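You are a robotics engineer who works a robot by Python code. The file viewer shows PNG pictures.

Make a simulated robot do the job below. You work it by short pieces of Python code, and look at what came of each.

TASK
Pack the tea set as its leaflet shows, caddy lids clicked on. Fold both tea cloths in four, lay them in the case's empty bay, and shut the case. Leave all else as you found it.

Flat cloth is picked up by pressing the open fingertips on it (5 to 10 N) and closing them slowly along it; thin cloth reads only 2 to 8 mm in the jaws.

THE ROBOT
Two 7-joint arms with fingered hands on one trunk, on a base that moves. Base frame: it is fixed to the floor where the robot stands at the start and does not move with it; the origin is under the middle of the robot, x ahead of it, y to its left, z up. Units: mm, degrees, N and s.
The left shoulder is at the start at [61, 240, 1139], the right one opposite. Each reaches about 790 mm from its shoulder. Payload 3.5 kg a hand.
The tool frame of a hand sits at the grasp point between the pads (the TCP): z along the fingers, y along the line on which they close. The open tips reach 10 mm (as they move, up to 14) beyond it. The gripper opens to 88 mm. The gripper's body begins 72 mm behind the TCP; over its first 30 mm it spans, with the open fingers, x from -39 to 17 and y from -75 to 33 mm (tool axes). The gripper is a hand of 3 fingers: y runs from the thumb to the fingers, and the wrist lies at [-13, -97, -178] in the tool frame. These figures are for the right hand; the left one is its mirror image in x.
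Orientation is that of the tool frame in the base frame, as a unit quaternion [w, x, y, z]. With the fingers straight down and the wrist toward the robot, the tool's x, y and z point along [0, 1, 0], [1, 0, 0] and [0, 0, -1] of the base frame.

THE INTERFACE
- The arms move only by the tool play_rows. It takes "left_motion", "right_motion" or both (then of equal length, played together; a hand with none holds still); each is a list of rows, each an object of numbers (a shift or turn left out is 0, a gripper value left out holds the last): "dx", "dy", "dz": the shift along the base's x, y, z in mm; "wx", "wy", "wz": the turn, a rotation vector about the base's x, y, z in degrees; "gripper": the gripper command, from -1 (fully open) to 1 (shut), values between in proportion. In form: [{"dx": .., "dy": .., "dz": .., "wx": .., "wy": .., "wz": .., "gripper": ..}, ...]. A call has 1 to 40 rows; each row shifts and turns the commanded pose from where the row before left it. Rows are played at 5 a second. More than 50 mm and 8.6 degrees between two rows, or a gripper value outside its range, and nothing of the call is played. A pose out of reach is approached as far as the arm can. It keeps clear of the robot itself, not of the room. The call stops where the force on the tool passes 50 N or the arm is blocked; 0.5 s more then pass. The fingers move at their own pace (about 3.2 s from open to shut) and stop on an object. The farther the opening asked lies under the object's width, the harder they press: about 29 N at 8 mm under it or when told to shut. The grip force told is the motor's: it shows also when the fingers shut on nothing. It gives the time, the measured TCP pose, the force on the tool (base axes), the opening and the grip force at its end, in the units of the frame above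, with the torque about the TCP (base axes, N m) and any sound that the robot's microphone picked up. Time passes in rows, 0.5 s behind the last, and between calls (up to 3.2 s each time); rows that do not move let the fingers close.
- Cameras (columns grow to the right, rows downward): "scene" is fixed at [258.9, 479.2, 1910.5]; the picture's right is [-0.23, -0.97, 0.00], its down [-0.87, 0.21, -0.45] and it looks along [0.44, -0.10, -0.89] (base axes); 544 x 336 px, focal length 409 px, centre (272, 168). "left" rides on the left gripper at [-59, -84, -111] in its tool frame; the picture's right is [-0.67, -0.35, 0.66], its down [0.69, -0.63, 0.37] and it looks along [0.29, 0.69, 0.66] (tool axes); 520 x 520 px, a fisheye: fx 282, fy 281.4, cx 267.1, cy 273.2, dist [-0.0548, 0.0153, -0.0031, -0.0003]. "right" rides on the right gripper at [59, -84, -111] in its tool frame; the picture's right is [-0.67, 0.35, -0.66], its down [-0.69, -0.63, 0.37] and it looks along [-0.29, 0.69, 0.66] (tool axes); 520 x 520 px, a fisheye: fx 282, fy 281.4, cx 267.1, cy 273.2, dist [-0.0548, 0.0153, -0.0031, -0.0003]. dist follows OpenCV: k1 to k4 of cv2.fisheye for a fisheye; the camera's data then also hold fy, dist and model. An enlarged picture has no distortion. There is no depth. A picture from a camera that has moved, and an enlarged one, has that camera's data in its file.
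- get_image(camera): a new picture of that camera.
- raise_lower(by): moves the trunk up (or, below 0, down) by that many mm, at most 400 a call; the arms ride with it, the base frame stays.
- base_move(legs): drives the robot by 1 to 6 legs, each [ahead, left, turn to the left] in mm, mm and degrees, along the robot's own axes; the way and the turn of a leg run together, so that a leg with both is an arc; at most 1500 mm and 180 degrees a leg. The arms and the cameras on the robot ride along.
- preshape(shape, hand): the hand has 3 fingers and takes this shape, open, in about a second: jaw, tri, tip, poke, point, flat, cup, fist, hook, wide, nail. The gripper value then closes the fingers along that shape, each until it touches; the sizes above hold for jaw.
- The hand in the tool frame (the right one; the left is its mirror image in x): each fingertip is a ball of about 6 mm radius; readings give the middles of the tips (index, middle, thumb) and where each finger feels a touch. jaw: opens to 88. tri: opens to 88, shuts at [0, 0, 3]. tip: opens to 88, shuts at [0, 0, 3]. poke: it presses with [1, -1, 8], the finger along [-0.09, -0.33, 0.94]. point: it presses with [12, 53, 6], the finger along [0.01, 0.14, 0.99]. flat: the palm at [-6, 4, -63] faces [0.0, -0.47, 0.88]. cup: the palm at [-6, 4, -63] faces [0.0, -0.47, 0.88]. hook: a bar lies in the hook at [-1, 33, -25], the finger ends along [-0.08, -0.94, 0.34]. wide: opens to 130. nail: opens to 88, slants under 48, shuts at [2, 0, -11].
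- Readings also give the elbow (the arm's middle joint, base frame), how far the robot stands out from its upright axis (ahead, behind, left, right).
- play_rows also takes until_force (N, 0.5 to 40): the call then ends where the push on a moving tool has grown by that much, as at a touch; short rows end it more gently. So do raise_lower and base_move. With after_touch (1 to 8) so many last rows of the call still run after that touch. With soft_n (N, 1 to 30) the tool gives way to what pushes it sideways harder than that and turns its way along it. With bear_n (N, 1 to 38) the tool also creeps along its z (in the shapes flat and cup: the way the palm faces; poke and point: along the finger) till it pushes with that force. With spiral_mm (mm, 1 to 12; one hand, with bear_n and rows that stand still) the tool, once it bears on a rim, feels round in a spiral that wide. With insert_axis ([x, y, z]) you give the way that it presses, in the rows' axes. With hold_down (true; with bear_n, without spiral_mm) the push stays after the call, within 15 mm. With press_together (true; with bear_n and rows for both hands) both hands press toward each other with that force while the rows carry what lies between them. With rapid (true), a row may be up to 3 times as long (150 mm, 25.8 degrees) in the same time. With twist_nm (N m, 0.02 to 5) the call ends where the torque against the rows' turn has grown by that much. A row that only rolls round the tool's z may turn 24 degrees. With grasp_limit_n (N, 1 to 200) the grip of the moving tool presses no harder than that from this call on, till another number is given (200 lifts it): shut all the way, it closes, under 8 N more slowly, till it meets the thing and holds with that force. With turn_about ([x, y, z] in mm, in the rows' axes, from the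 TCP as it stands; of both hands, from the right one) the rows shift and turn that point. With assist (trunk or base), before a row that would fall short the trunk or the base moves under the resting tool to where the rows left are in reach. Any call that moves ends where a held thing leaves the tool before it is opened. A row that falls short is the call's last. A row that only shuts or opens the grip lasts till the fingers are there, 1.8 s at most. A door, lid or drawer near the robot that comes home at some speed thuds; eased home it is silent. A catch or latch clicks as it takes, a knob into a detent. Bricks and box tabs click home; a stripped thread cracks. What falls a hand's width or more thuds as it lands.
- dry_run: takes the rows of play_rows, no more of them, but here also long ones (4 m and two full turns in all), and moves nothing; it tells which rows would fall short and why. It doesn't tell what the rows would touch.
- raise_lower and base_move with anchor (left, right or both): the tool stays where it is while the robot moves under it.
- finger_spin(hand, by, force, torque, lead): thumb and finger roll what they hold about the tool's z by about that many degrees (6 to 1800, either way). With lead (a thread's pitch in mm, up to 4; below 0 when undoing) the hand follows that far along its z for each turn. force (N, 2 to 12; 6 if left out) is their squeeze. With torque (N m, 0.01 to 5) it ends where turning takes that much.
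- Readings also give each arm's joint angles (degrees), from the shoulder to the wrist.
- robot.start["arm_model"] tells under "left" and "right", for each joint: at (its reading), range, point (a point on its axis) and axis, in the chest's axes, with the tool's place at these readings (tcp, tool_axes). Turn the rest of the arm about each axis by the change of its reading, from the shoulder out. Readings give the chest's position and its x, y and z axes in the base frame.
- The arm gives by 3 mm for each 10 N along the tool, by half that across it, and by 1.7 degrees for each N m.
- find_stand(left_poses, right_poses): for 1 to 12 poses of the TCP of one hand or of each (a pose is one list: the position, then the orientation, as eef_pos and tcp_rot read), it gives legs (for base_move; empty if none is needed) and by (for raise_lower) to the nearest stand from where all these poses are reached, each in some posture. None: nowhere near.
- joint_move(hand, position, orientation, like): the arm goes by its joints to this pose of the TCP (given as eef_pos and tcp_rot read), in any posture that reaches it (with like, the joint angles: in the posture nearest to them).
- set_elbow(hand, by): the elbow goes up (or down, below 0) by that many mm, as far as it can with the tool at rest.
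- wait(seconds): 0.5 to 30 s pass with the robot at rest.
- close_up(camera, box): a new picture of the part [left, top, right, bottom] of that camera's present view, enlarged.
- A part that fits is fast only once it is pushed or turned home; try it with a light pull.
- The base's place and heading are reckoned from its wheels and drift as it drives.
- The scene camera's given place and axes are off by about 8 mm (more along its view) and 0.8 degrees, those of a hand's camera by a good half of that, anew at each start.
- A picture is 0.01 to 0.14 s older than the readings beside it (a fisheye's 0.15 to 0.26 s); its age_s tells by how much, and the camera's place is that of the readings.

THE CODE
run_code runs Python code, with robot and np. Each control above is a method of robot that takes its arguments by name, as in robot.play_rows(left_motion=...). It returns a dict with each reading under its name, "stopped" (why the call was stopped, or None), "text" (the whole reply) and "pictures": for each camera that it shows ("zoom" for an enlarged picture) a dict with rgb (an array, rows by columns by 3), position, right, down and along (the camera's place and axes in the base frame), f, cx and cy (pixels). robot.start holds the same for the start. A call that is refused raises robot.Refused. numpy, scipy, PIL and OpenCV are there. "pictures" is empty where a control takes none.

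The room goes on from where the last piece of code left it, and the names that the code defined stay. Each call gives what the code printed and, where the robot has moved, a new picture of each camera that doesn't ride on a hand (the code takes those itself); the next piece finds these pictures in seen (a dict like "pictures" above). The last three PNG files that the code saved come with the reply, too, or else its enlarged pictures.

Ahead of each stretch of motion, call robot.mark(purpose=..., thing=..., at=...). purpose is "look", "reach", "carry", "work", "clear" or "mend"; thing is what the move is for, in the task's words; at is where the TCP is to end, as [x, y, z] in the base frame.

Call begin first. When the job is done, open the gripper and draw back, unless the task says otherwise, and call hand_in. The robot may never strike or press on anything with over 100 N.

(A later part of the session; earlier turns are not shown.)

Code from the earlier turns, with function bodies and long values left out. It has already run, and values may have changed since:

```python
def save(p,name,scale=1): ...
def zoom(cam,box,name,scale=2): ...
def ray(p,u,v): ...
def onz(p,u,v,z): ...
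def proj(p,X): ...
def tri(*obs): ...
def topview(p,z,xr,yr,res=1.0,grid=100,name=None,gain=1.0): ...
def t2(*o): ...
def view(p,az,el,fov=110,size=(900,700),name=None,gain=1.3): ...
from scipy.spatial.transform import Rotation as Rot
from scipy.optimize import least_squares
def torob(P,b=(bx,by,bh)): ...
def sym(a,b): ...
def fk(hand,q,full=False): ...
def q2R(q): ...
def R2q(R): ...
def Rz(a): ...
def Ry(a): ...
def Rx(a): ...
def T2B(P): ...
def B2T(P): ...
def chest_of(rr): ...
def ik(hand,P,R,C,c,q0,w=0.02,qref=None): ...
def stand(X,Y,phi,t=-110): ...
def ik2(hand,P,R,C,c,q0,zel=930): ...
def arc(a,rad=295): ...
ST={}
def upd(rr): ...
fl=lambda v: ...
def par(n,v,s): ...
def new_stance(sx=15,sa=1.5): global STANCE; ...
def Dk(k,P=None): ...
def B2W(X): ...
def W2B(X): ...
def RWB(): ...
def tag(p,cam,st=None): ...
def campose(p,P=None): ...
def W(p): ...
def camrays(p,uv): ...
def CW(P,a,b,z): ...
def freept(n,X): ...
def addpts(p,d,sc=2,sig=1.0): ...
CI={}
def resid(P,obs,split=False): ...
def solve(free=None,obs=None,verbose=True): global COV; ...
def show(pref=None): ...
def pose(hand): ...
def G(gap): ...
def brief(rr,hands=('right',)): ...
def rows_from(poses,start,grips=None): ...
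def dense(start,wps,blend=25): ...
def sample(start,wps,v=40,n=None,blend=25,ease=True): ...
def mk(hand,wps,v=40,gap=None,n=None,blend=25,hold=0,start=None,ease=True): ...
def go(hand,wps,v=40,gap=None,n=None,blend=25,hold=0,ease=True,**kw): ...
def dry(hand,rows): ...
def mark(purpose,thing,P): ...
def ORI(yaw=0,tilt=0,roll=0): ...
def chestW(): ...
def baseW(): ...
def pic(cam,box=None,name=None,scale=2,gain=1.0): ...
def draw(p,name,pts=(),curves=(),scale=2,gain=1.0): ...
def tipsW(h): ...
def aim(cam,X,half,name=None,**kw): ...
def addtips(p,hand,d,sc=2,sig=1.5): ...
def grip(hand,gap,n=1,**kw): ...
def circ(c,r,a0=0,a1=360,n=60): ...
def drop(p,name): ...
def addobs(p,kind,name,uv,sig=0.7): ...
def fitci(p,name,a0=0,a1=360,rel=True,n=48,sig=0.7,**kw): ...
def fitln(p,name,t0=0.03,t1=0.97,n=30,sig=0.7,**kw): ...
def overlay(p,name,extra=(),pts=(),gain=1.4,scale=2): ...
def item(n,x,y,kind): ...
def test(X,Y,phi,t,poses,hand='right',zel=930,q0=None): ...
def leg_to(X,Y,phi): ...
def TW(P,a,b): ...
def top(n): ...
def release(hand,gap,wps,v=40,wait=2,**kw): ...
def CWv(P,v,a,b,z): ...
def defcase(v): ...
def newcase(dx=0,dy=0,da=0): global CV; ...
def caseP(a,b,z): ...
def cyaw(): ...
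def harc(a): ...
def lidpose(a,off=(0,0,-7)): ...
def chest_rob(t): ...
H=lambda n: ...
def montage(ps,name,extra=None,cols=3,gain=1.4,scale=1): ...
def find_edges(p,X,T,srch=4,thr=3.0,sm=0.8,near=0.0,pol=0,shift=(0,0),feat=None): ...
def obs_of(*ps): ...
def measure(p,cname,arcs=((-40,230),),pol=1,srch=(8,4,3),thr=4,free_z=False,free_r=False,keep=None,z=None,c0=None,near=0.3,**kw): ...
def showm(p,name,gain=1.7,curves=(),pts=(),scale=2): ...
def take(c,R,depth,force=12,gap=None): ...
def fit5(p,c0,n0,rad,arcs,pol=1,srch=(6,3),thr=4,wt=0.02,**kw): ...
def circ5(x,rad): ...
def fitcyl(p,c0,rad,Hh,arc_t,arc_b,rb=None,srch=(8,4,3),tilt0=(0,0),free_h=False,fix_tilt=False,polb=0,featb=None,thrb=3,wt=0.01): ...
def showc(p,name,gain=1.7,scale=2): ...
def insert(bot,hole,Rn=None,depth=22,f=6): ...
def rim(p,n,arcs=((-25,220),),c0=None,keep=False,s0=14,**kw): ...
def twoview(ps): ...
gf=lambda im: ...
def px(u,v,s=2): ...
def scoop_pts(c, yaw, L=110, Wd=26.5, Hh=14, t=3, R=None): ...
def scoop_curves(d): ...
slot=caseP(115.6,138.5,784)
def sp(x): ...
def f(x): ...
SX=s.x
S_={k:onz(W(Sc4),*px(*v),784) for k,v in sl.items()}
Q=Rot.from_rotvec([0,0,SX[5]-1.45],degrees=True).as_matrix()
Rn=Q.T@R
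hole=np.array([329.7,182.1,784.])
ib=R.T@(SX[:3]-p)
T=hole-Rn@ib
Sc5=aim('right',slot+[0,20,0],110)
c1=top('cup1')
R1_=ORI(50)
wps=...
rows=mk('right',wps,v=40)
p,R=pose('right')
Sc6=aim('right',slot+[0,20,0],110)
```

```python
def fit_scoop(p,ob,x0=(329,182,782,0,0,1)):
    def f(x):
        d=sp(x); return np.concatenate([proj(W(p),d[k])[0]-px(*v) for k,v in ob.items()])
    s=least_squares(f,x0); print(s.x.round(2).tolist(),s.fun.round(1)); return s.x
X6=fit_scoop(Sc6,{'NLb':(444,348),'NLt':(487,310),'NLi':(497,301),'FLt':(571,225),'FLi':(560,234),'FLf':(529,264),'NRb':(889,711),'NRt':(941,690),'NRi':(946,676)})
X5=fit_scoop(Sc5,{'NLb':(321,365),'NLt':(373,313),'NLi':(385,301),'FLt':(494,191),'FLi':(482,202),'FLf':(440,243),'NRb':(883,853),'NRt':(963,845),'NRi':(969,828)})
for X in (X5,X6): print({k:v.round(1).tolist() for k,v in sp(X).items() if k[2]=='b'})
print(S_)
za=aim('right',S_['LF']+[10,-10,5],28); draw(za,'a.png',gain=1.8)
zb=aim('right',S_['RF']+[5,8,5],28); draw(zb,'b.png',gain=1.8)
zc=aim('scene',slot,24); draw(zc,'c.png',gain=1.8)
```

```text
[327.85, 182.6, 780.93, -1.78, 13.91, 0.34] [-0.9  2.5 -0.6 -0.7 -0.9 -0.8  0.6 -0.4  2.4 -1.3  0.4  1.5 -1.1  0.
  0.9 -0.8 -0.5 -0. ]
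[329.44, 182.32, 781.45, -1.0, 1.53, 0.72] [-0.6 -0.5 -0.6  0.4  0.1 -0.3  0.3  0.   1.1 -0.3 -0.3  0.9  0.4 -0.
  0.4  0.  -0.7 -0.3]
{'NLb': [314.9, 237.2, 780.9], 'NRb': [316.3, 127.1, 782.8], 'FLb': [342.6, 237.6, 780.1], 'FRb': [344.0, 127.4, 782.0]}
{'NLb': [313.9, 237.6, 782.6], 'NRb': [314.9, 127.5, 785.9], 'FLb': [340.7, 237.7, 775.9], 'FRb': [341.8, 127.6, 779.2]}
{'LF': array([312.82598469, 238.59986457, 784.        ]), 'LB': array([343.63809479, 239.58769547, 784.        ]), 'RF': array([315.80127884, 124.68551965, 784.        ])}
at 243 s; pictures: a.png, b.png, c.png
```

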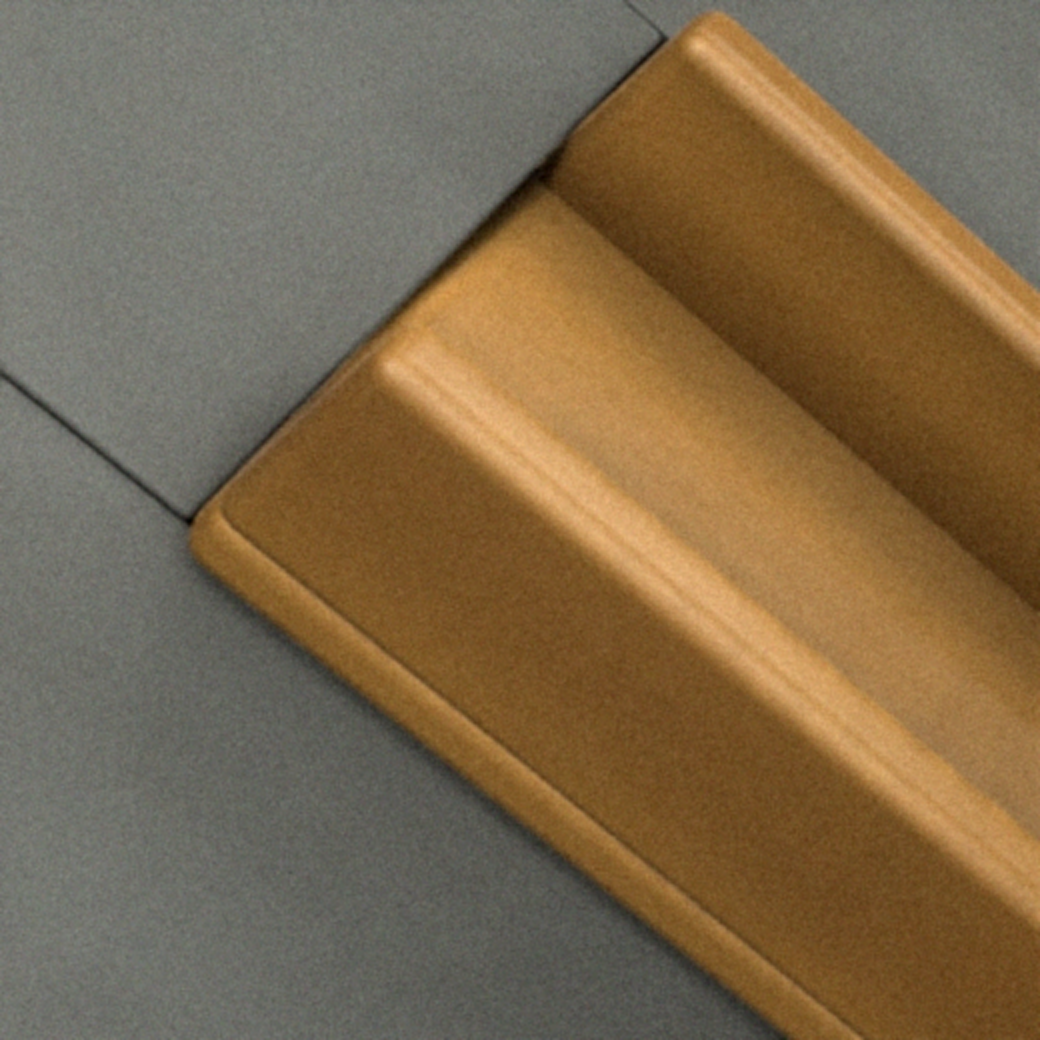

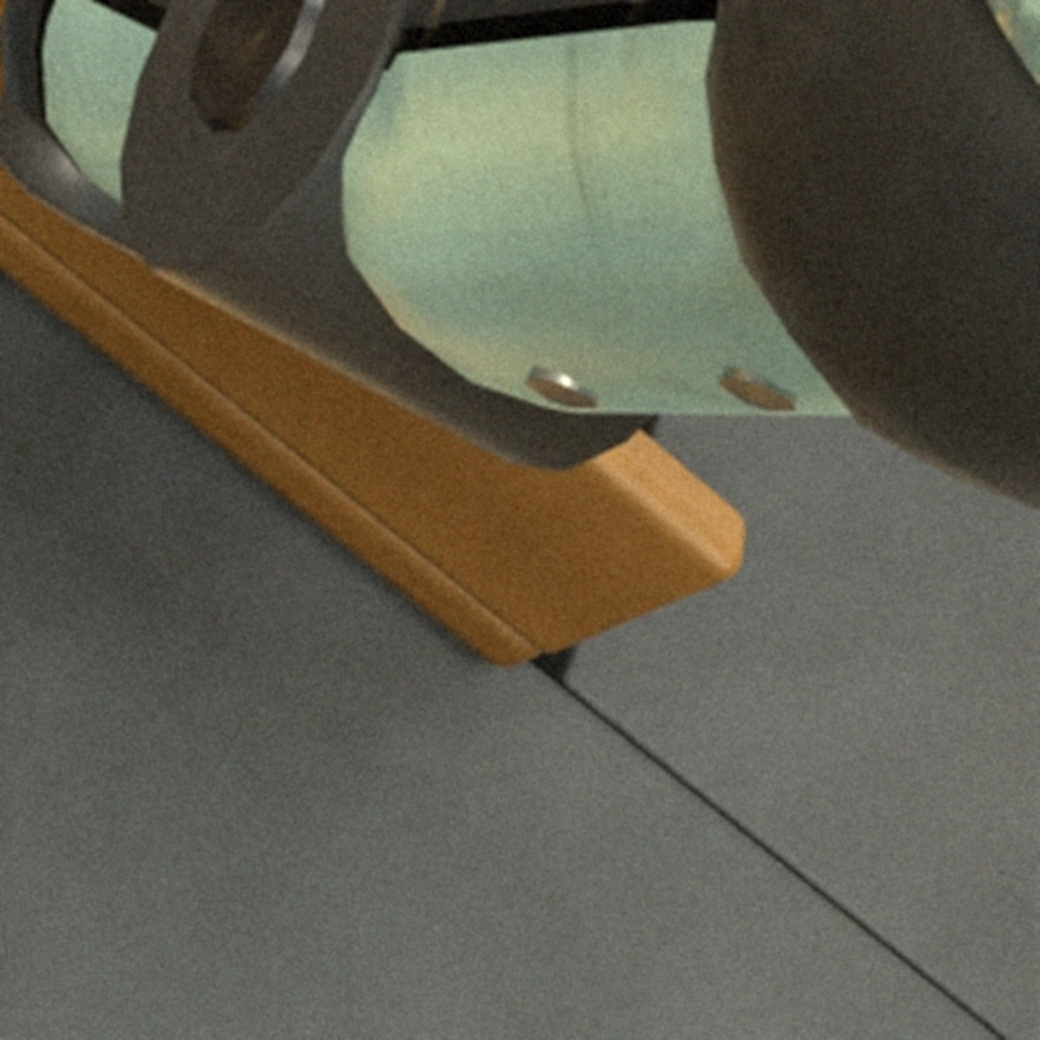

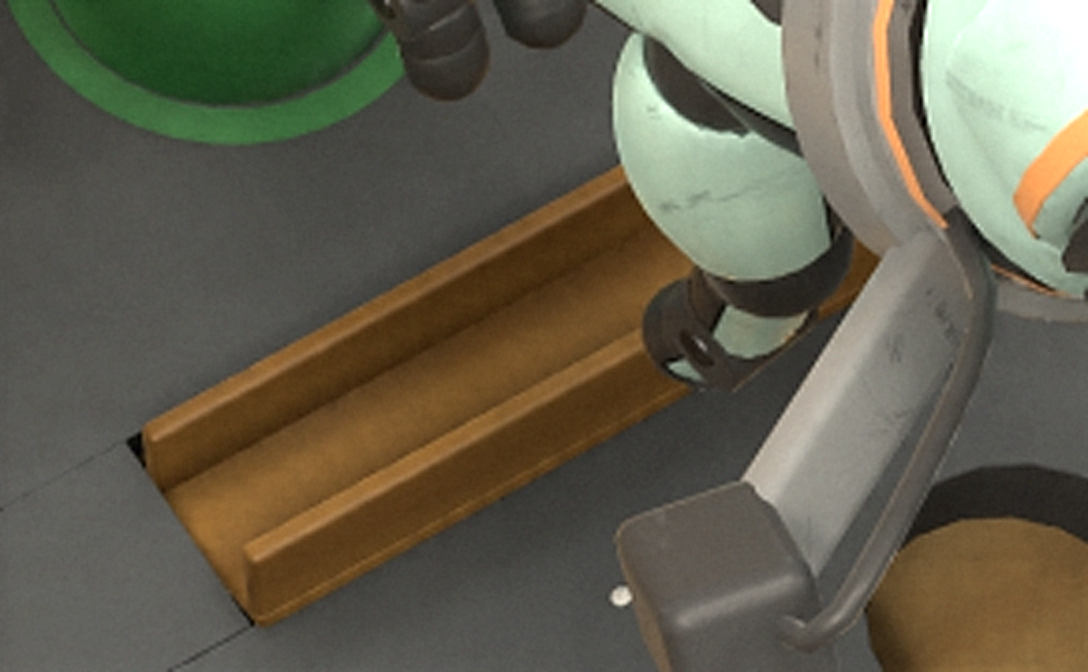

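```python
p,R=pose('right'); print(tipsW('right'))
A=np.array([330.0,182.5,794.5])
mark('mend','scoop',A+[5,0,0])
r=go('right',[(A+[0,0,12],R),(A,R)],v=14,blend=4,until_force=6)
print(tipsW('right'))
if not r['stopped']:
    r=go('right',[(A+[6.0,0,0],R)],v=1.5,until_force=5,ease=False)
    print(tipsW('right'))
za=aim('right',S_['LF']+[10,-25,5],50); draw(za,'a.png',gain=1.8)
```

```text
[array([352.14823071, 189.23783641, 831.58803217]), array([353.03105773, 174.15060375, 832.0528193 ]), array([303.34232864, 183.31052198, 834.32132071])]
t=244.9 stop=None
 right: W[330.  182.3 794.5] rot[ 0.1 -0.2  1.1] F[-0.6 -1.4 -1.4] gap 35.0 grip 0.0 elbow [ 55. -60. 977.] q[4, 57, -6, 111, 49, -86, 85]
  > right joints allow a turn about the tool's z of: [140.0, -290.0]
[array([353.77113931, 187.8320741 , 790.08803217]), array([354.65396633, 172.74484143, 790.5528193 ]), array([304.96523723, 181.90475966, 792.82132071])]
t=246.3 stop=None
 right: W[335.6 182.5 794.6] rot[ 0.1 -0.3  1.1] F[-2.4 -1.5  0. ] gap 36.6 grip 0.1 elbow [ 58. -58. 977.] q[4, 57, -6, 110, 49, -85, 84]
  > right_touch: [-, [-6.3, 50.1, -28.0], -]
  > right joints allow a turn about the tool's z of: [140.0, -280.0]
[array([359.38309594, 188.06376131, 790.25339496]), array([358.22687119, 174.73712729, 791.41699714]), array([310.56967091, 182.13743446, 792.85112218])]
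at 246 s; pictures: scene, a.png
```

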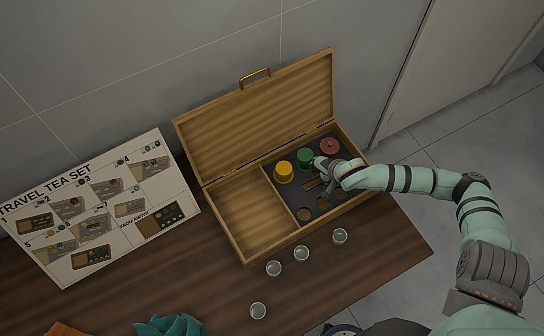

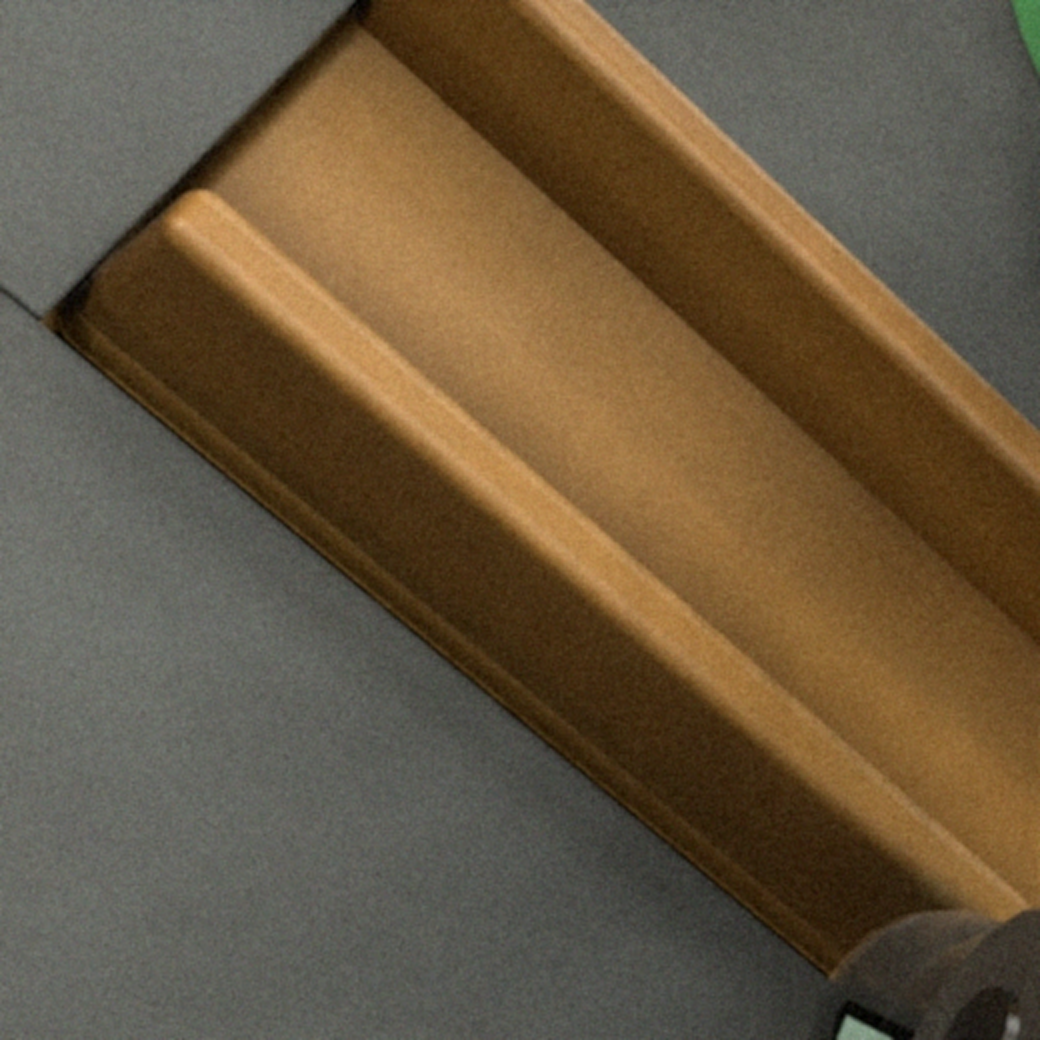

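```python
p,R=pose('right')
mark('clear','scoop',[326,184,845])
r=go('right',[(np.array([330.,182.5,796]),R),(np.array([329.,183,815]),R),(np.array([322.,185,848]),R)],v=18,blend=3,hold=1)
Sc7=aim('right',slot+[0,20,0],110); draw(Sc7,'a.png',gain=1.6)
zc=aim('scene',slot+[30,0,10],40); draw(zc,'c.png',gain=1.8)
Rh=pic('right'); draw(Rh,'b.png',gain=1.5)
```

```text
t=247.7 stop=None
 right: W[322.1 185.1 847.9] rot[ 0.1 -0.2  1.1] F[-0.6  0.4 -2.2] gap 36.4 grip 0.1 elbow [ 65. -69. 998.] q[4, 61, -1, 118, 58, -96, 90]
  > right joints allow a turn about the tool's z of: [50.0, -300.0]
at 248 s; pictures: scene, a.png, c.png, b.png
```

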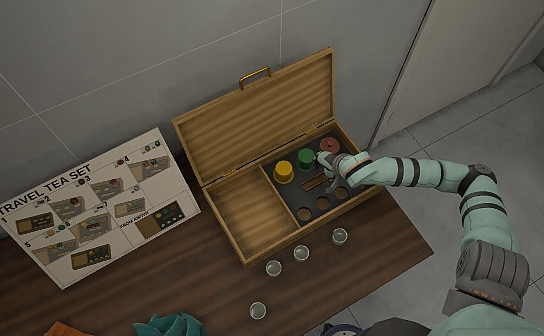

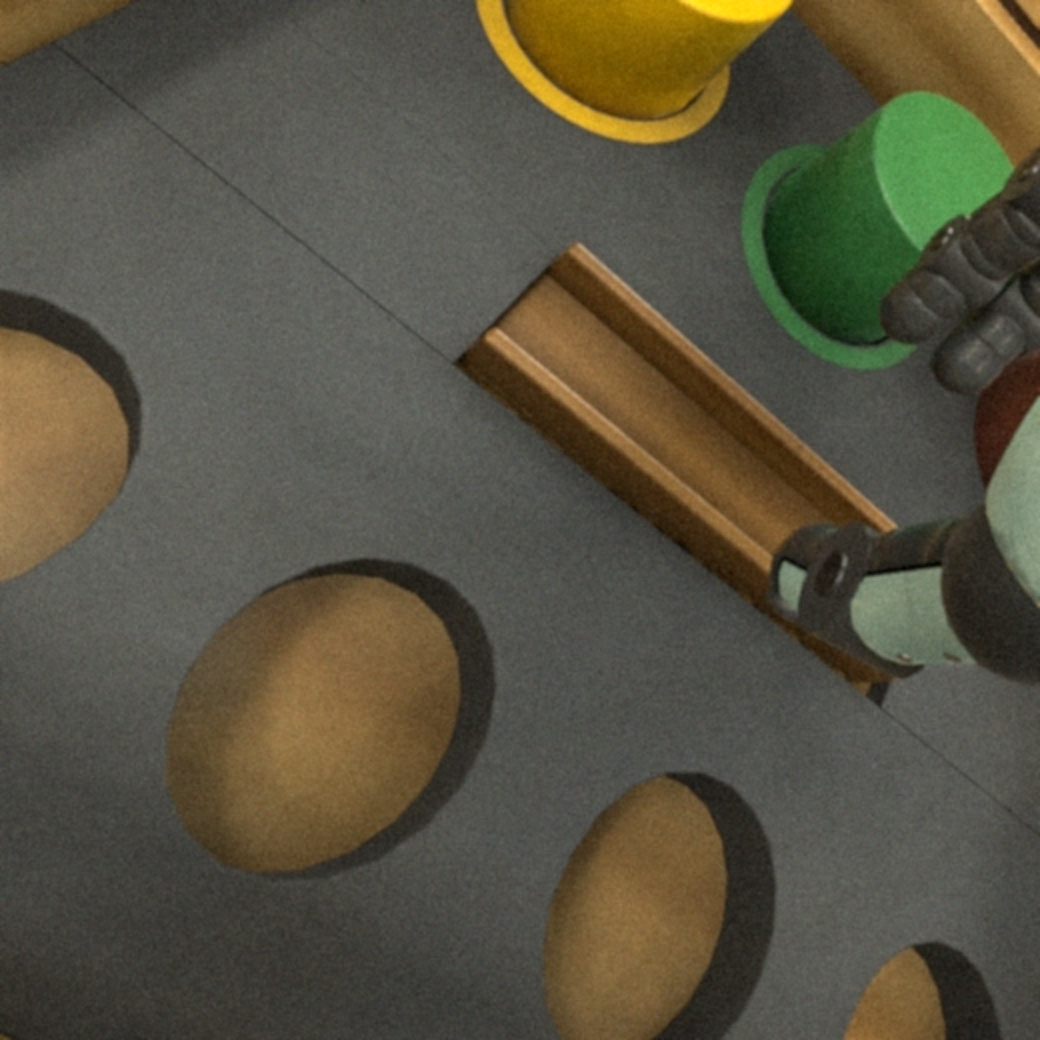

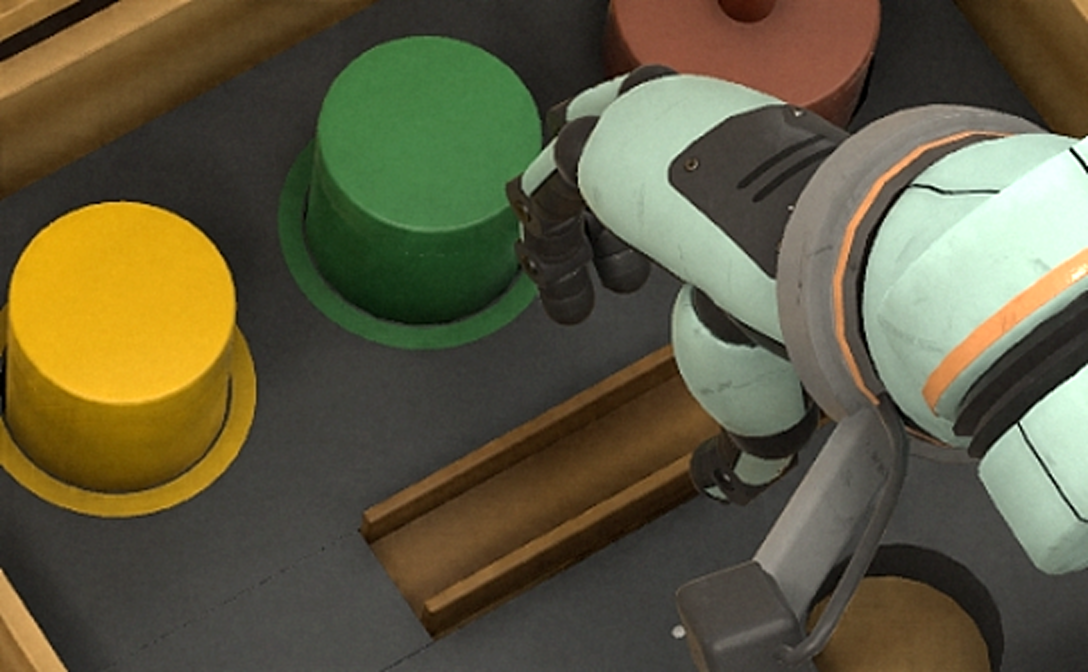

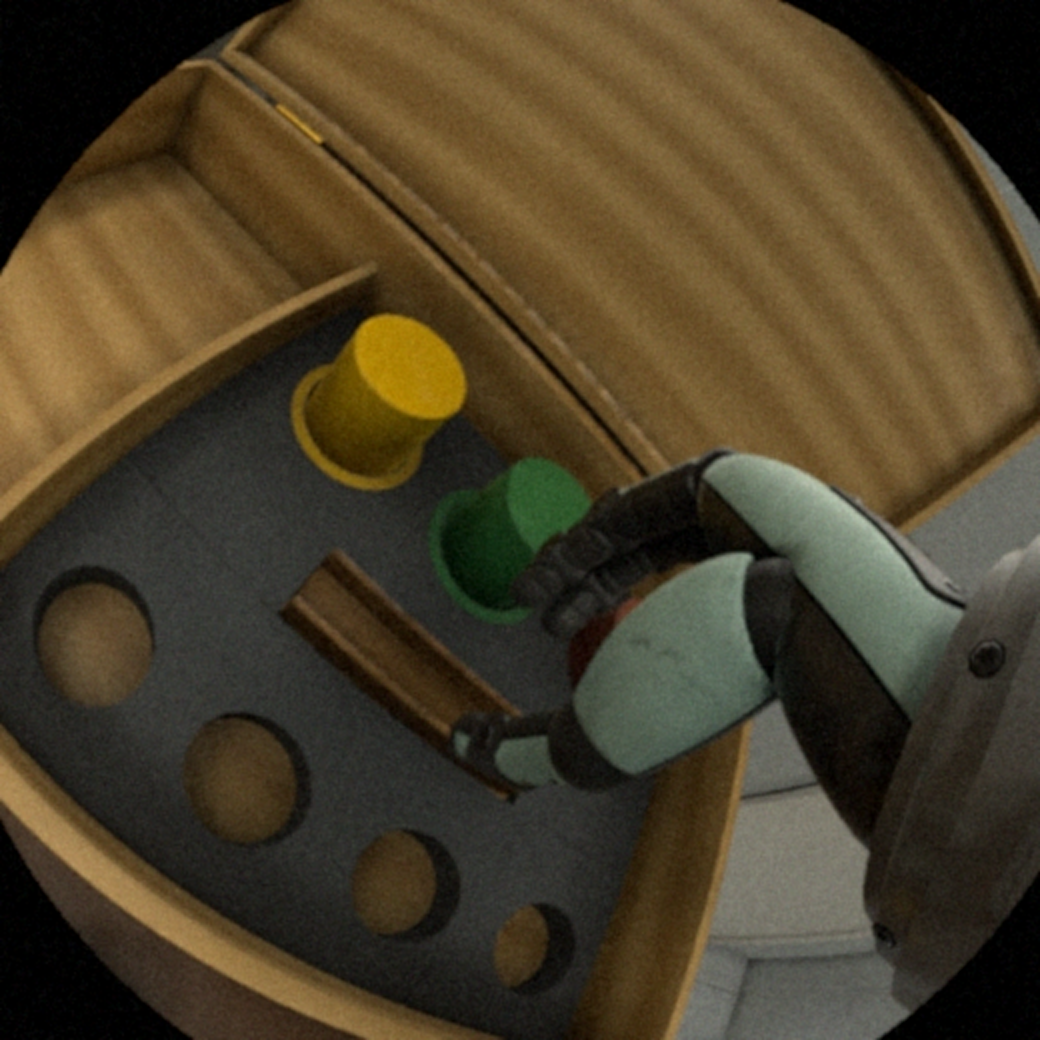

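```python
p,R=pose('right')
def intool(X): return (R.T@(np.array(X)-p)).round(1)
def onplane(pc,uv,x0):
    o,d=ray(W(pc),*px(*uv)); o=R.T@(o-p); d=R.T@d; return (o+d*(x0-o[0])/d[0]).round(1)
print('tri bolt',intool(tri((W(Rh),*px(485,737)),(W(zc),*px(712,490)))[0]))
print('tri band',intool(tri((W(Rh),*px(590,745)),(W(zc),*px(770,440)))[0]))
print('tri base',intool(tri((W(Rh),*px(775,610)),(W(zc),*px(735,318)))[0]))
for uv in [(452,742),(470,768),(520,787),(560,783),(590,791),(640,772),(700,745),(775,700)]:
    print(uv,onplane(Rh,uv,0),onplane(Rh,uv,-4),onplane(Rh,uv,4))
print('scene outline')
for uv in [(700,495),(735,503),(790,470),(818,420),(815,380)]:
    print(uv,onplane(zc,uv,0))
print(ST['right_fingertips'], [intool(t) for t in tipsW('right')])
```

```text
tri bolt [ 15.9 -40.2 -32.2]
tri band [  9.  -42.4 -53.4]
tri base [ 11.6 -27.6 -84.5]
(452, 742) [  0.  -26.   10.7] [ -4.  -22.1  19.2] [  4.  -29.9   2.2]
(470, 768) [  0.  -35.5  -4.5] [ -4.  -32.3   2.9] [  4.  -38.7 -12. ]
(520, 787) [  0.  -41.9 -26.4] [ -4.  -39.1 -20.5] [  4.  -44.7 -32.4]
(560, 783) [  0.  -41.8 -37.7] [ -4.  -39.  -32.6] [  4.  -44.6 -42.9]
(590, 791) [  0.  -44.2 -46.3] [ -4.  -41.6 -41.7] [  4.  -46.8 -50.8]
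(640, 772) [ -0.  -41.6 -56.1] [ -4.  -38.7 -52.2] [  4.  -44.4 -60. ]
(700, 745) [  0.  -38.3 -66.8] [ -4.  -35.3 -63.6] [  4.  -41.4 -70. ]
(775, 700) [  0.  -33.2 -79. ] [ -4.  -29.8 -76.7] [  4.  -36.6 -81.4]
scene outline
(700, 495) [ -0.  -22.8  21.1]
(735, 503) [  0.  -32.5   6.6]
(790, 470) [  0.  -43.3 -30.4]
(818, 420) [  0.  -45.8 -58.9]
(815, 380) [ -0.  -41.8 -70. ]
[[5.1, 23.9, 4.5], [-8.8, 24.0, 4.2], [0.1, -25.0, 1.6]] [array([ 5.1, 23.9,  4.5]), array([-8.8, 24. ,  4.2]), array([  0.1, -25. ,   1.6])]
at 248 s; pictures: none, as the robot has not moved
```

```python
p,R=pose('right')
c1=top('cup1'); R1_=ORI(52)
wps=[(np.array([260,205,870.]),ORI(28)),(np.r_[c1[0]+3,c1[1],866],R1_),(c1+[0,0,30],R1_)]
mark('reach','cup',c1-[0,0,5])
r=go('right',wps,v=36,hold=2,gap=56,blend=20)
Pa=aim('right',c1,62); cc=rim(Pa,'cup1',arcs=((-35,230),)); showm(Pa,'a.png') if 'showm' in globals() else None
```

```text
t=250.4 stop=None
 right: W[154.5 228.2 821.9] rot[-0.  -0.4 52.1] F[-0.4  0.2 -0.8] gap 54.8 grip 0.1 elbow [  -8. -123. 1014.] q[-19, 62, 0, 139, 57, -66, 42]
  > left_mean force: [-0.88, 1.17, -0.93]
  > right_mean force: [-0.13, -0.12, -0.73]
  > right joints allow a turn about the tool's z of: [30.0, -280.0]
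cup1: [156.96 230.   792.13] r=20.59 n=53/53 rms=0.23  vs model [2.14 1.96 0.  ]
cup1: [155.89 229.38 793.76] r=20.59 n=53/53 rms=0.08  vs model [1.07 1.34 1.62]
at 250 s; pictures: scene, a.png
```

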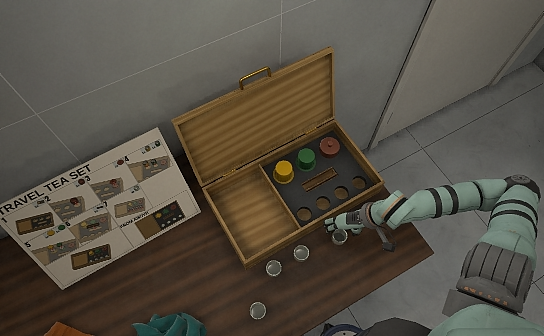

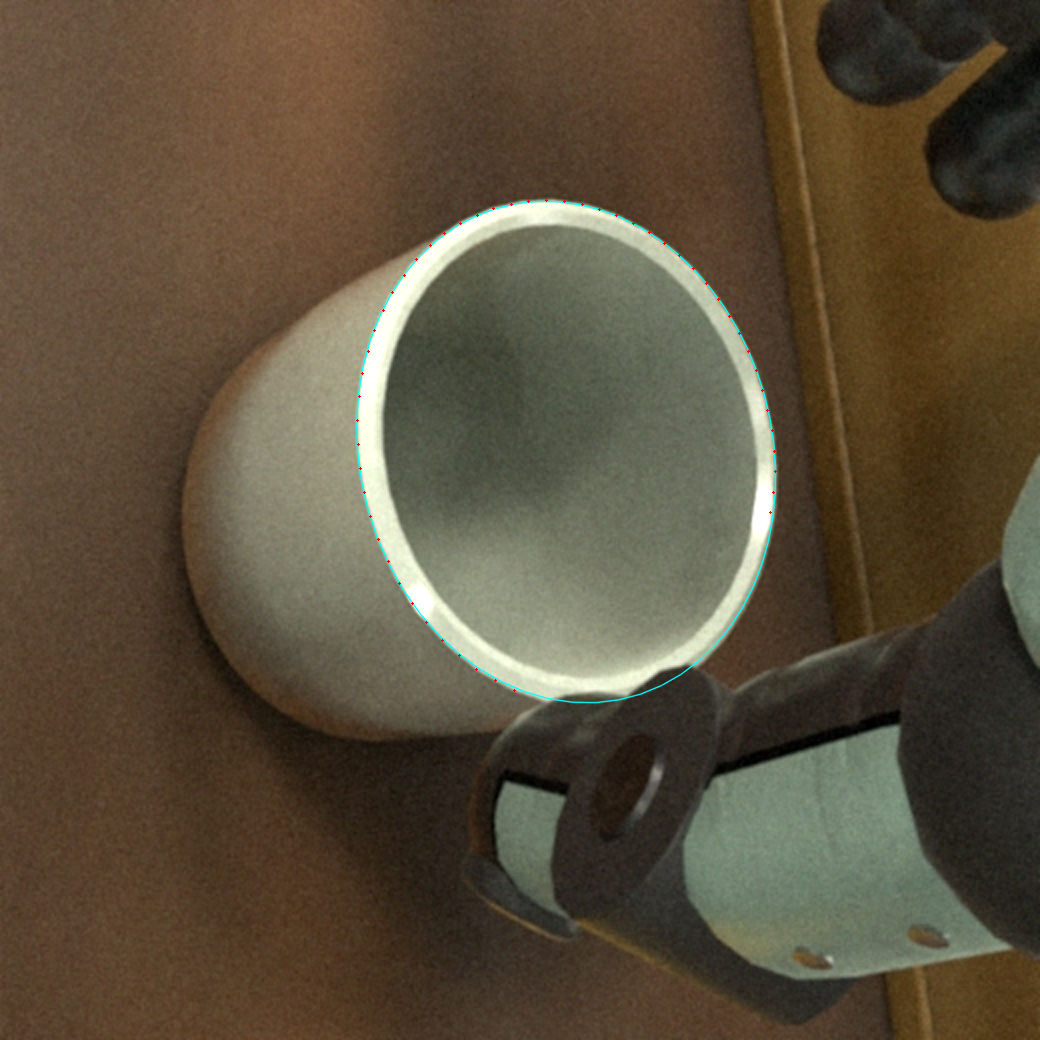

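```python
def cup_take(c,R,zt=787.3,force=10):
    P=np.r_[c[:2],zt]+R@[1.3,-0.3,0]
    r=go('right',[(P+[0,0,17],R),(P,R)],v=15,blend=5,until_force=7)
    if r['stopped']: return False
    grip('right',0,n=2,grasp_limit_n=force); return True
ok=cup_take(np.array([156.4,229.7]),R1_)
Pb=aim('right',c1,62); cc2=rim(Pb,'cup1',arcs=((5,205),),c0=[156.4,229.7,793]); showm(Pb,'a.png')
pt,Rt=pose('right'); print('rim in tool',(Rt.T@(cc2-pt)).round(2))
```

```text
t=252.2 stop=None
 right: W[156.1 229.8 787.3] rot[-0.2  0.2 52.3] F[ 0.3  0.  -1.5] gap 54.8 grip 0.1 elbow [ -15. -114.  994.] q[-17, 58, -6, 134, 52, -63, 38]
  > right joints allow a turn about the tool's z of: [100.0, -280.0]
t=253.8 stop=None
 right: W[156.  229.7 787.2] rot[-0.1  0.3 52.3] F[ 0.2  0.1 -1.5] gap 33.6 grip 9.4 elbow [ -15. -114.  994.] q[-17, 58, -6, 134, 52, -63, 38]
  > left_mean force: [-0.88, 1.17, -0.94]
  > right_mean force: [0.32, 0.13, -1.41]
  > right_touch: [[4.9, 19.0, 3.0], [-8.0, 16.6, 3.8], [0.6, -19.7, 1.7]]
  > right joints allow a turn about the tool's z of: [100.0, -280.0]
cup1: [159.1  231.62 793.  ] r=20.59 n=40/40 rms=0.18  vs model [4.28 3.57 0.87]
cup1: [157.86 230.85 794.51] r=20.59 n=40/40 rms=0.08  vs model [3.04 2.81 2.37]
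rim in tool [-0.78  2.05 -7.32]
at 254 s; pictures: scene, a.png
```

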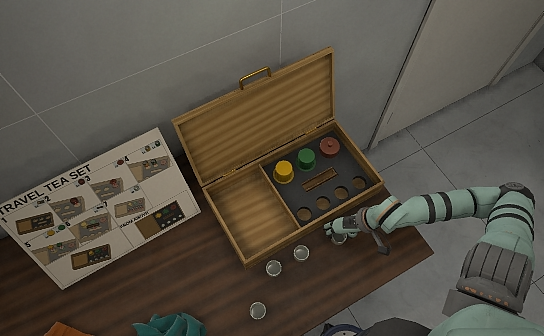

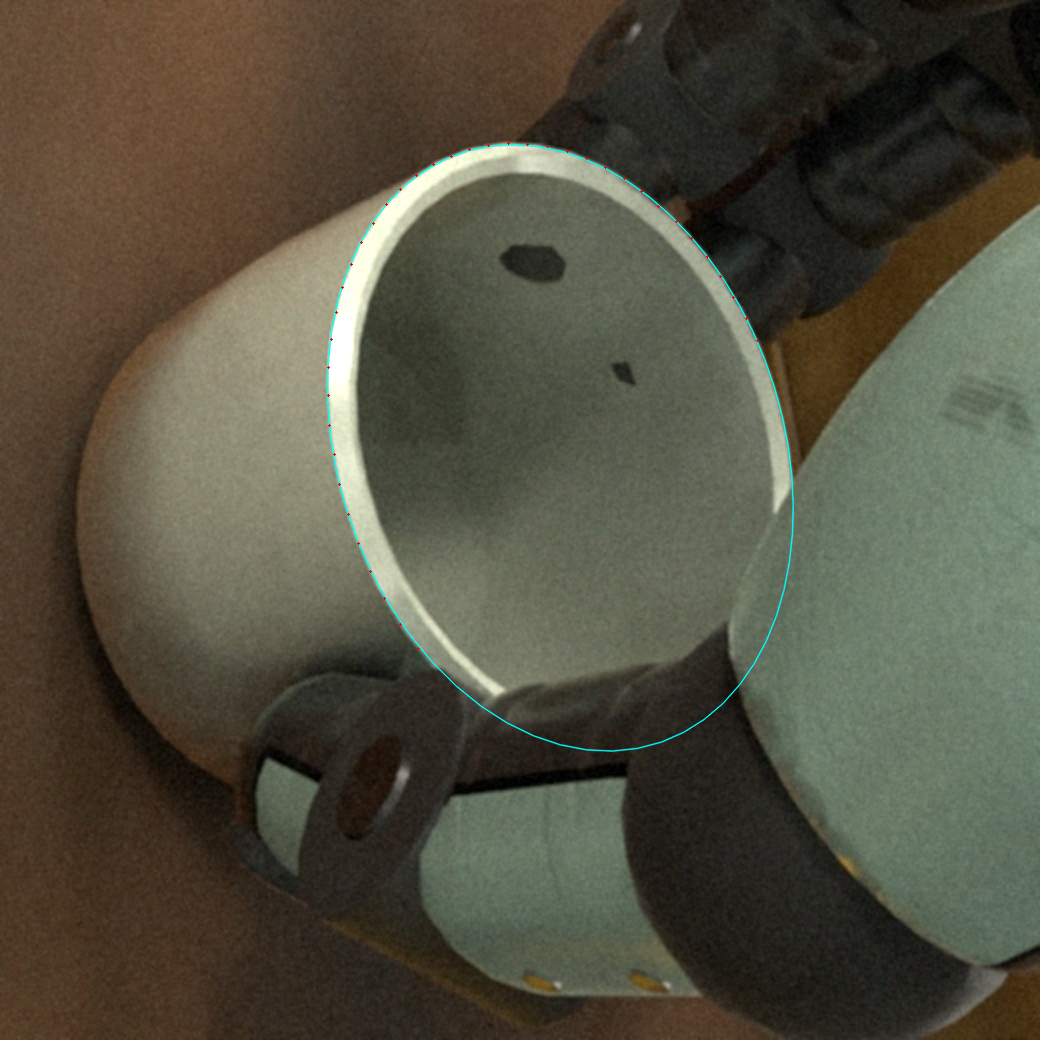

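```python
def cup_carry(hn,yaw,zc=880,via=None):
    p,R=pose('right'); h=np.array(H(hn)); Rn=ORI(yaw); T=h+[0,0,30.2]-Rn@[-0.8,2,0]
    mid=Rot.from_matrix(Rn@R.T).as_rotvec()
    wps=[(np.r_[p[:2],zc-12],R)]+(via or [])+[(np.r_[T[:2],zc+2],Rn),(T+[0,0,20],Rn)]
    wps.insert(1,(np.r_[p[:2]+0.12*(T[:2]-p[:2]),zc+2],Rot.from_rotvec(mid*0.1).as_matrix()@R))
    rows=mk('right',wps,v=36,hold=2,blend=18); d=robot.dry_run(right_motion=rows)
    if 'every row is in reach' not in d['text']: print(d['text']); return None
    mark('carry','cup',T-[0,0,20.6])
    return brief(robot.play_rows(right_motion=rows))
def cup_measure(hn,cn,name='a.png'):
    p,R=pose('right'); h=np.array(H(hn))
    P=aim('right',p+[0,0,-28],80); c0=p+R@[-0.8,2,-7.3]
    c=rim(P,cn,arcs=((5,205),),c0=c0,s0=10); x=fit5(P,c,[0,0,1],20.59,((5,205),),srch=(3,3))
    hh=measure(P,'h'+hn+'@1',arcs=((75,275),),pol=0,srch=(6,4,3)); showm(P,name)
    print('rim in tool',(R.T@(c-p)).round(2)); return P,c,x,hh
r=cup_carry('c4',38)
if r: Pc,c,x,hh=cup_measure('c4','cup1')
```

```text
t=256.3 stop=None
 right: W[263.5  83.1 834.4] rot[ 0.2 -0.2 37.7] F[-0.6 -1.5 -1.4] gap 33.6 grip 9.9 elbow [ -43. -147. 1046.] q[-31, 62, 25, 117, 81, -57, 17]
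  > left_mean force: [-0.54, 0.45, -0.74]
  > right_mean force: [0.0, -1.61, -1.6]
  > right_touch: [[4.6, 19.5, 2.2], [-7.5, 17.7, 3.1], [-0.5, -20.2, 2.3]]
  > right joints allow a turn about the tool's z of: [90.0, -250.0]
cup1: [265.71  84.09 841.7 ] r=20.59 n=40/40 rms=0.17  vs model [ 110.89 -143.95   49.57]
cup1: [264.45  83.69 843.09] r=20.59 n=40/40 rms=0.07  vs model [ 109.63 -144.35   50.95]
fit5 [2.6413e+02 8.3620e+01 8.4342e+02 2.1000e-01 2.7000e-01] n 50 rms 0.06
hc4@1: [265.46  82.96 783.82] r=21.42 n=20/21 rms=0.13  vs model [ 0.07 -0.72  0.  ]
rim in tool [-0.1   1.17 -8.68]
at 256 s; pictures: scene, a.png
```

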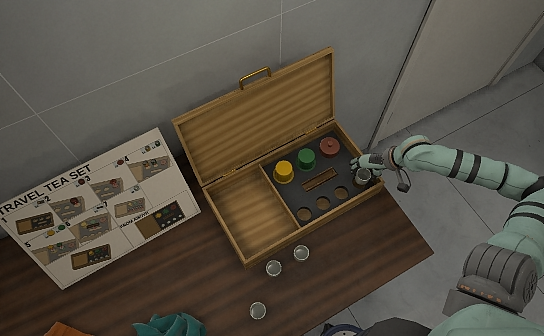

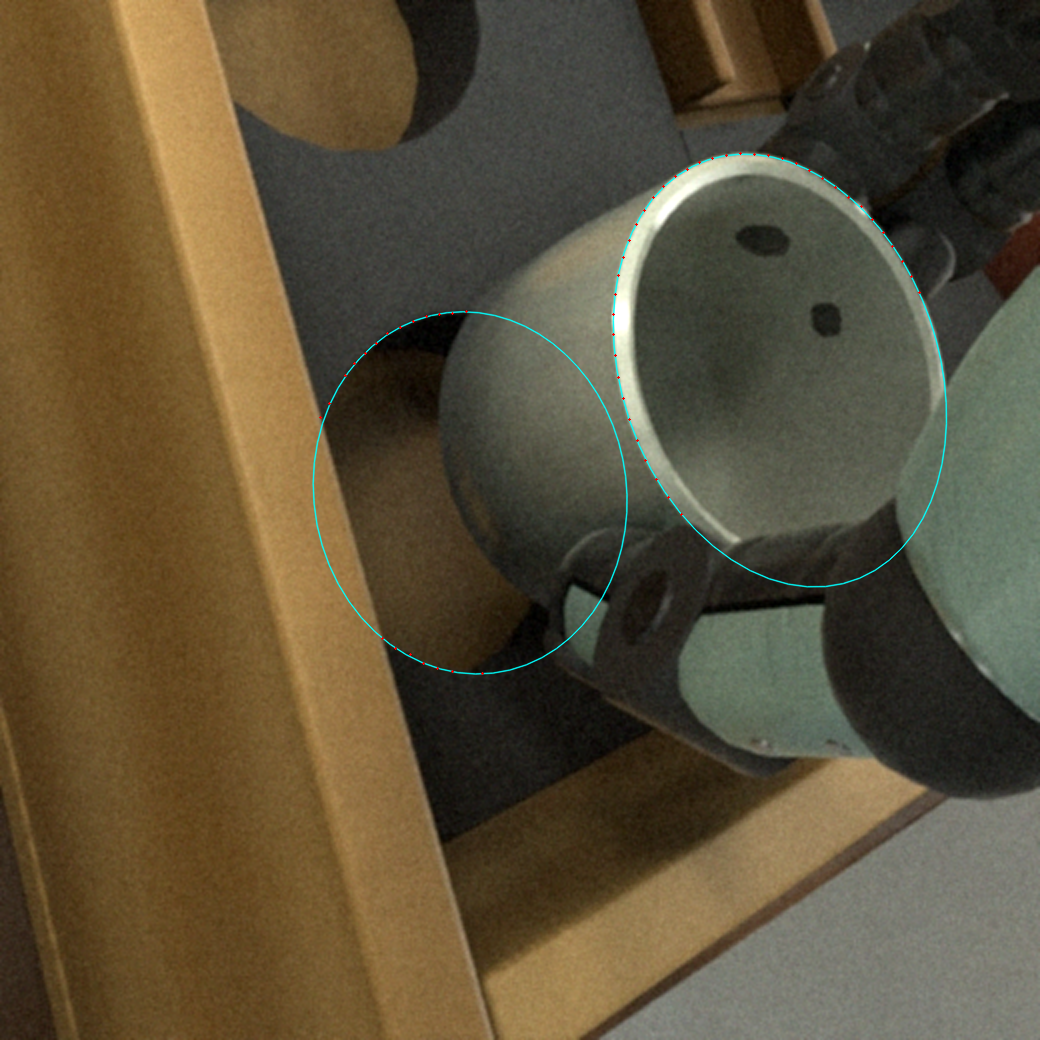

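```python
p,R=pose('right')
d=insert(np.array([265.1,83.9,p[2]-30.2]),[265.4,83.3,783.8],depth=21,f=6)
Pd=aim('right',pose('right')[0]+[0,0,-8],70); draw(Pd,'a.png',gain=1.6)
```

```text
t=257.4 stop=None
 right: W[263.7  82.7 817.9] rot[ 0.2 -0.2 37.9] F[-0.7 -0.8 -1.2] gap 33.6 grip 9.9 elbow [ -44. -144. 1037.] q[-30, 60, 22, 115, 79, -55, 16]
  > right_touch: [[3.6, 19.4, 2.8], [-8.0, 18.4, 3.5], [0.4, -20.1, 2.2]]
  > right joints allow a turn about the tool's z of: [210.0, -250.0]
err [ 0.08 -0.24  0.1 ]
t=259.1 stop=stopped in row 6 (right hand): the force on the tool changed by as much as was asked; the commanded pose now lies on the row's line, as far along as the tool got
 right: W[264.5  82.4 803.8] rot[ 0.1 -0.1 37.9] F[-0.3 -0.5 -1.8] gap 33.4 grip 10.2 elbow [ -44. -141. 1029.] q[-29, 59, 20, 114, 77, -54, 14]
  > right_touch: [[4.0, 18.3, 2.9], [-8.3, 17.2, 2.6], [0.0, -20.0, 2.7]]
  > right joints allow a turn about the tool's z of: [210.0, -250.0]
  > stopped in row 6 (right hand): the force on the tool changed by as much as was asked; the commanded pose now lies on the row's line, as far along as the tool got
depth 10.2
at 259 s; pictures: scene, a.png
```

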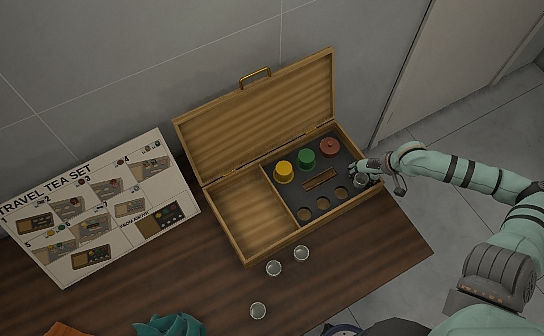

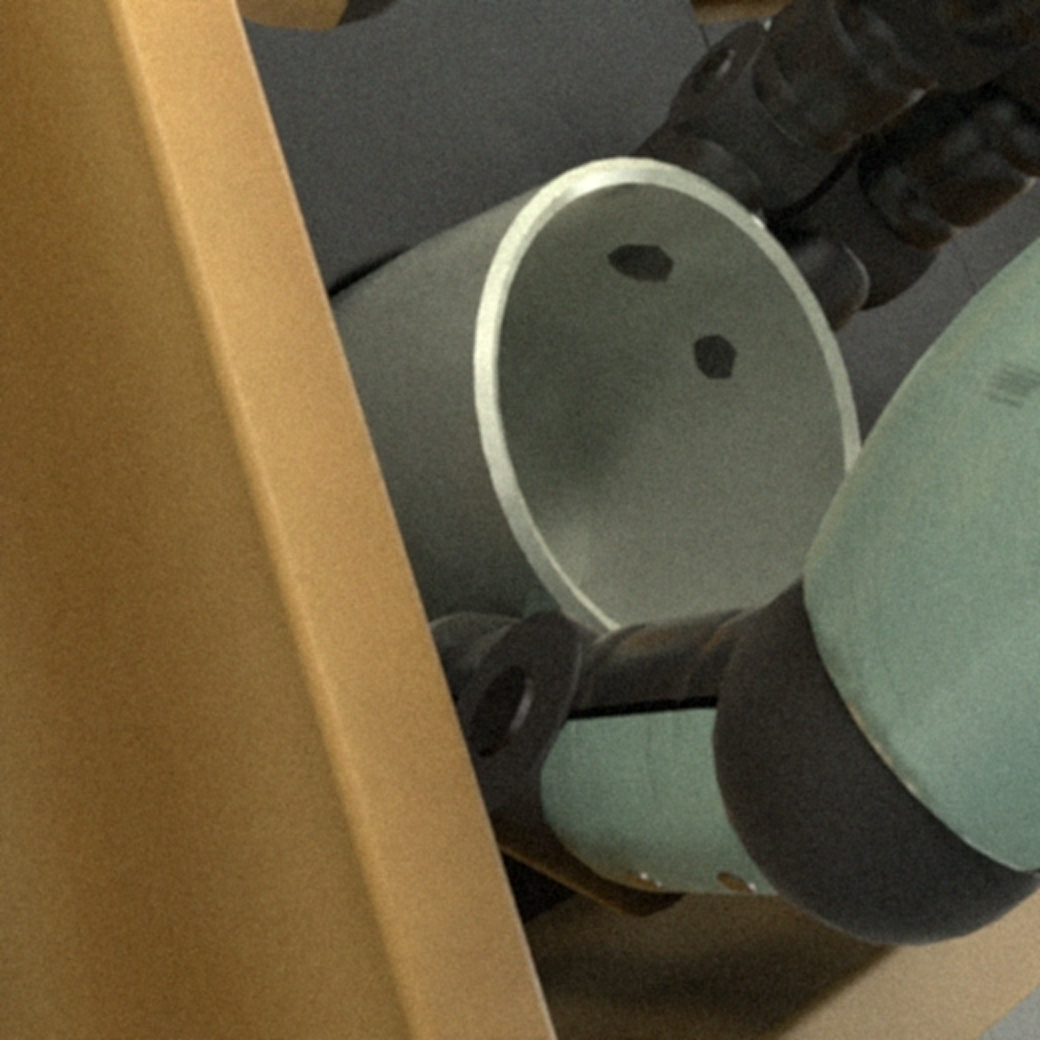

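```python
p,R=pose('right'); z0=p[2]+10.2
r=go('right',[(p+[0,0.2,-15],R)],v=3,until_force=7,ease=False); print('depth',z0-pose('right')[0][2])
p,R=pose('right')
Pd=aim('right',p+[0,0,-8],70); c=rim(Pd,'cup1',arcs=((5,205),),c0=p+R@[-0.1,1.2,-8.7],s0=10); x=fit5(Pd,c,[0,0,1],20.59,((5,205),),srch=(3,3)); showm(Pd,'a.png')
```

```text
t=260.9 stop=stopped in row 6 (right hand): the force on the tool changed by as much as was asked; the commanded pose now lies on the row's line, as far along as the tool got
 right: W[264.2  82.3 793.1] rot[ 0.1 -0.1 37.7] F[ 0.9  0.6 -0.2] gap 33.4 grip 9.4 elbow [ -45. -139. 1023.] q[-28, 58, 19, 112, 76, -53, 13]
  > right_touch: [[4.3, 18.3, 3.4], [-8.3, 18.8, 2.8], [0.3, -19.5, 2.2]]
  > right joints allow a turn about the tool's z of: [210.0, -250.0]
  > stopped in row 6 (right hand): the force on the tool changed by as much as was asked; the commanded pose now lies on the row's line, as far along as the tool got
depth 20.899999999999977
cup1: [266.39  82.44 801.8 ] r=20.59 n=27/31 rms=0.27  vs model [ 111.57 -145.6     9.67]
cup1: [272.26  84.13 795.84] r=20.59 n=35/35 rms=0.13  vs model [ 117.44 -143.92    3.71]
fit5 [ 2.7269e+02  8.4240e+01  7.9538e+02  2.0000e-02 -1.9000e-01] n 44 rms 0.13
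at 261 s; pictures: scene, a.png
```

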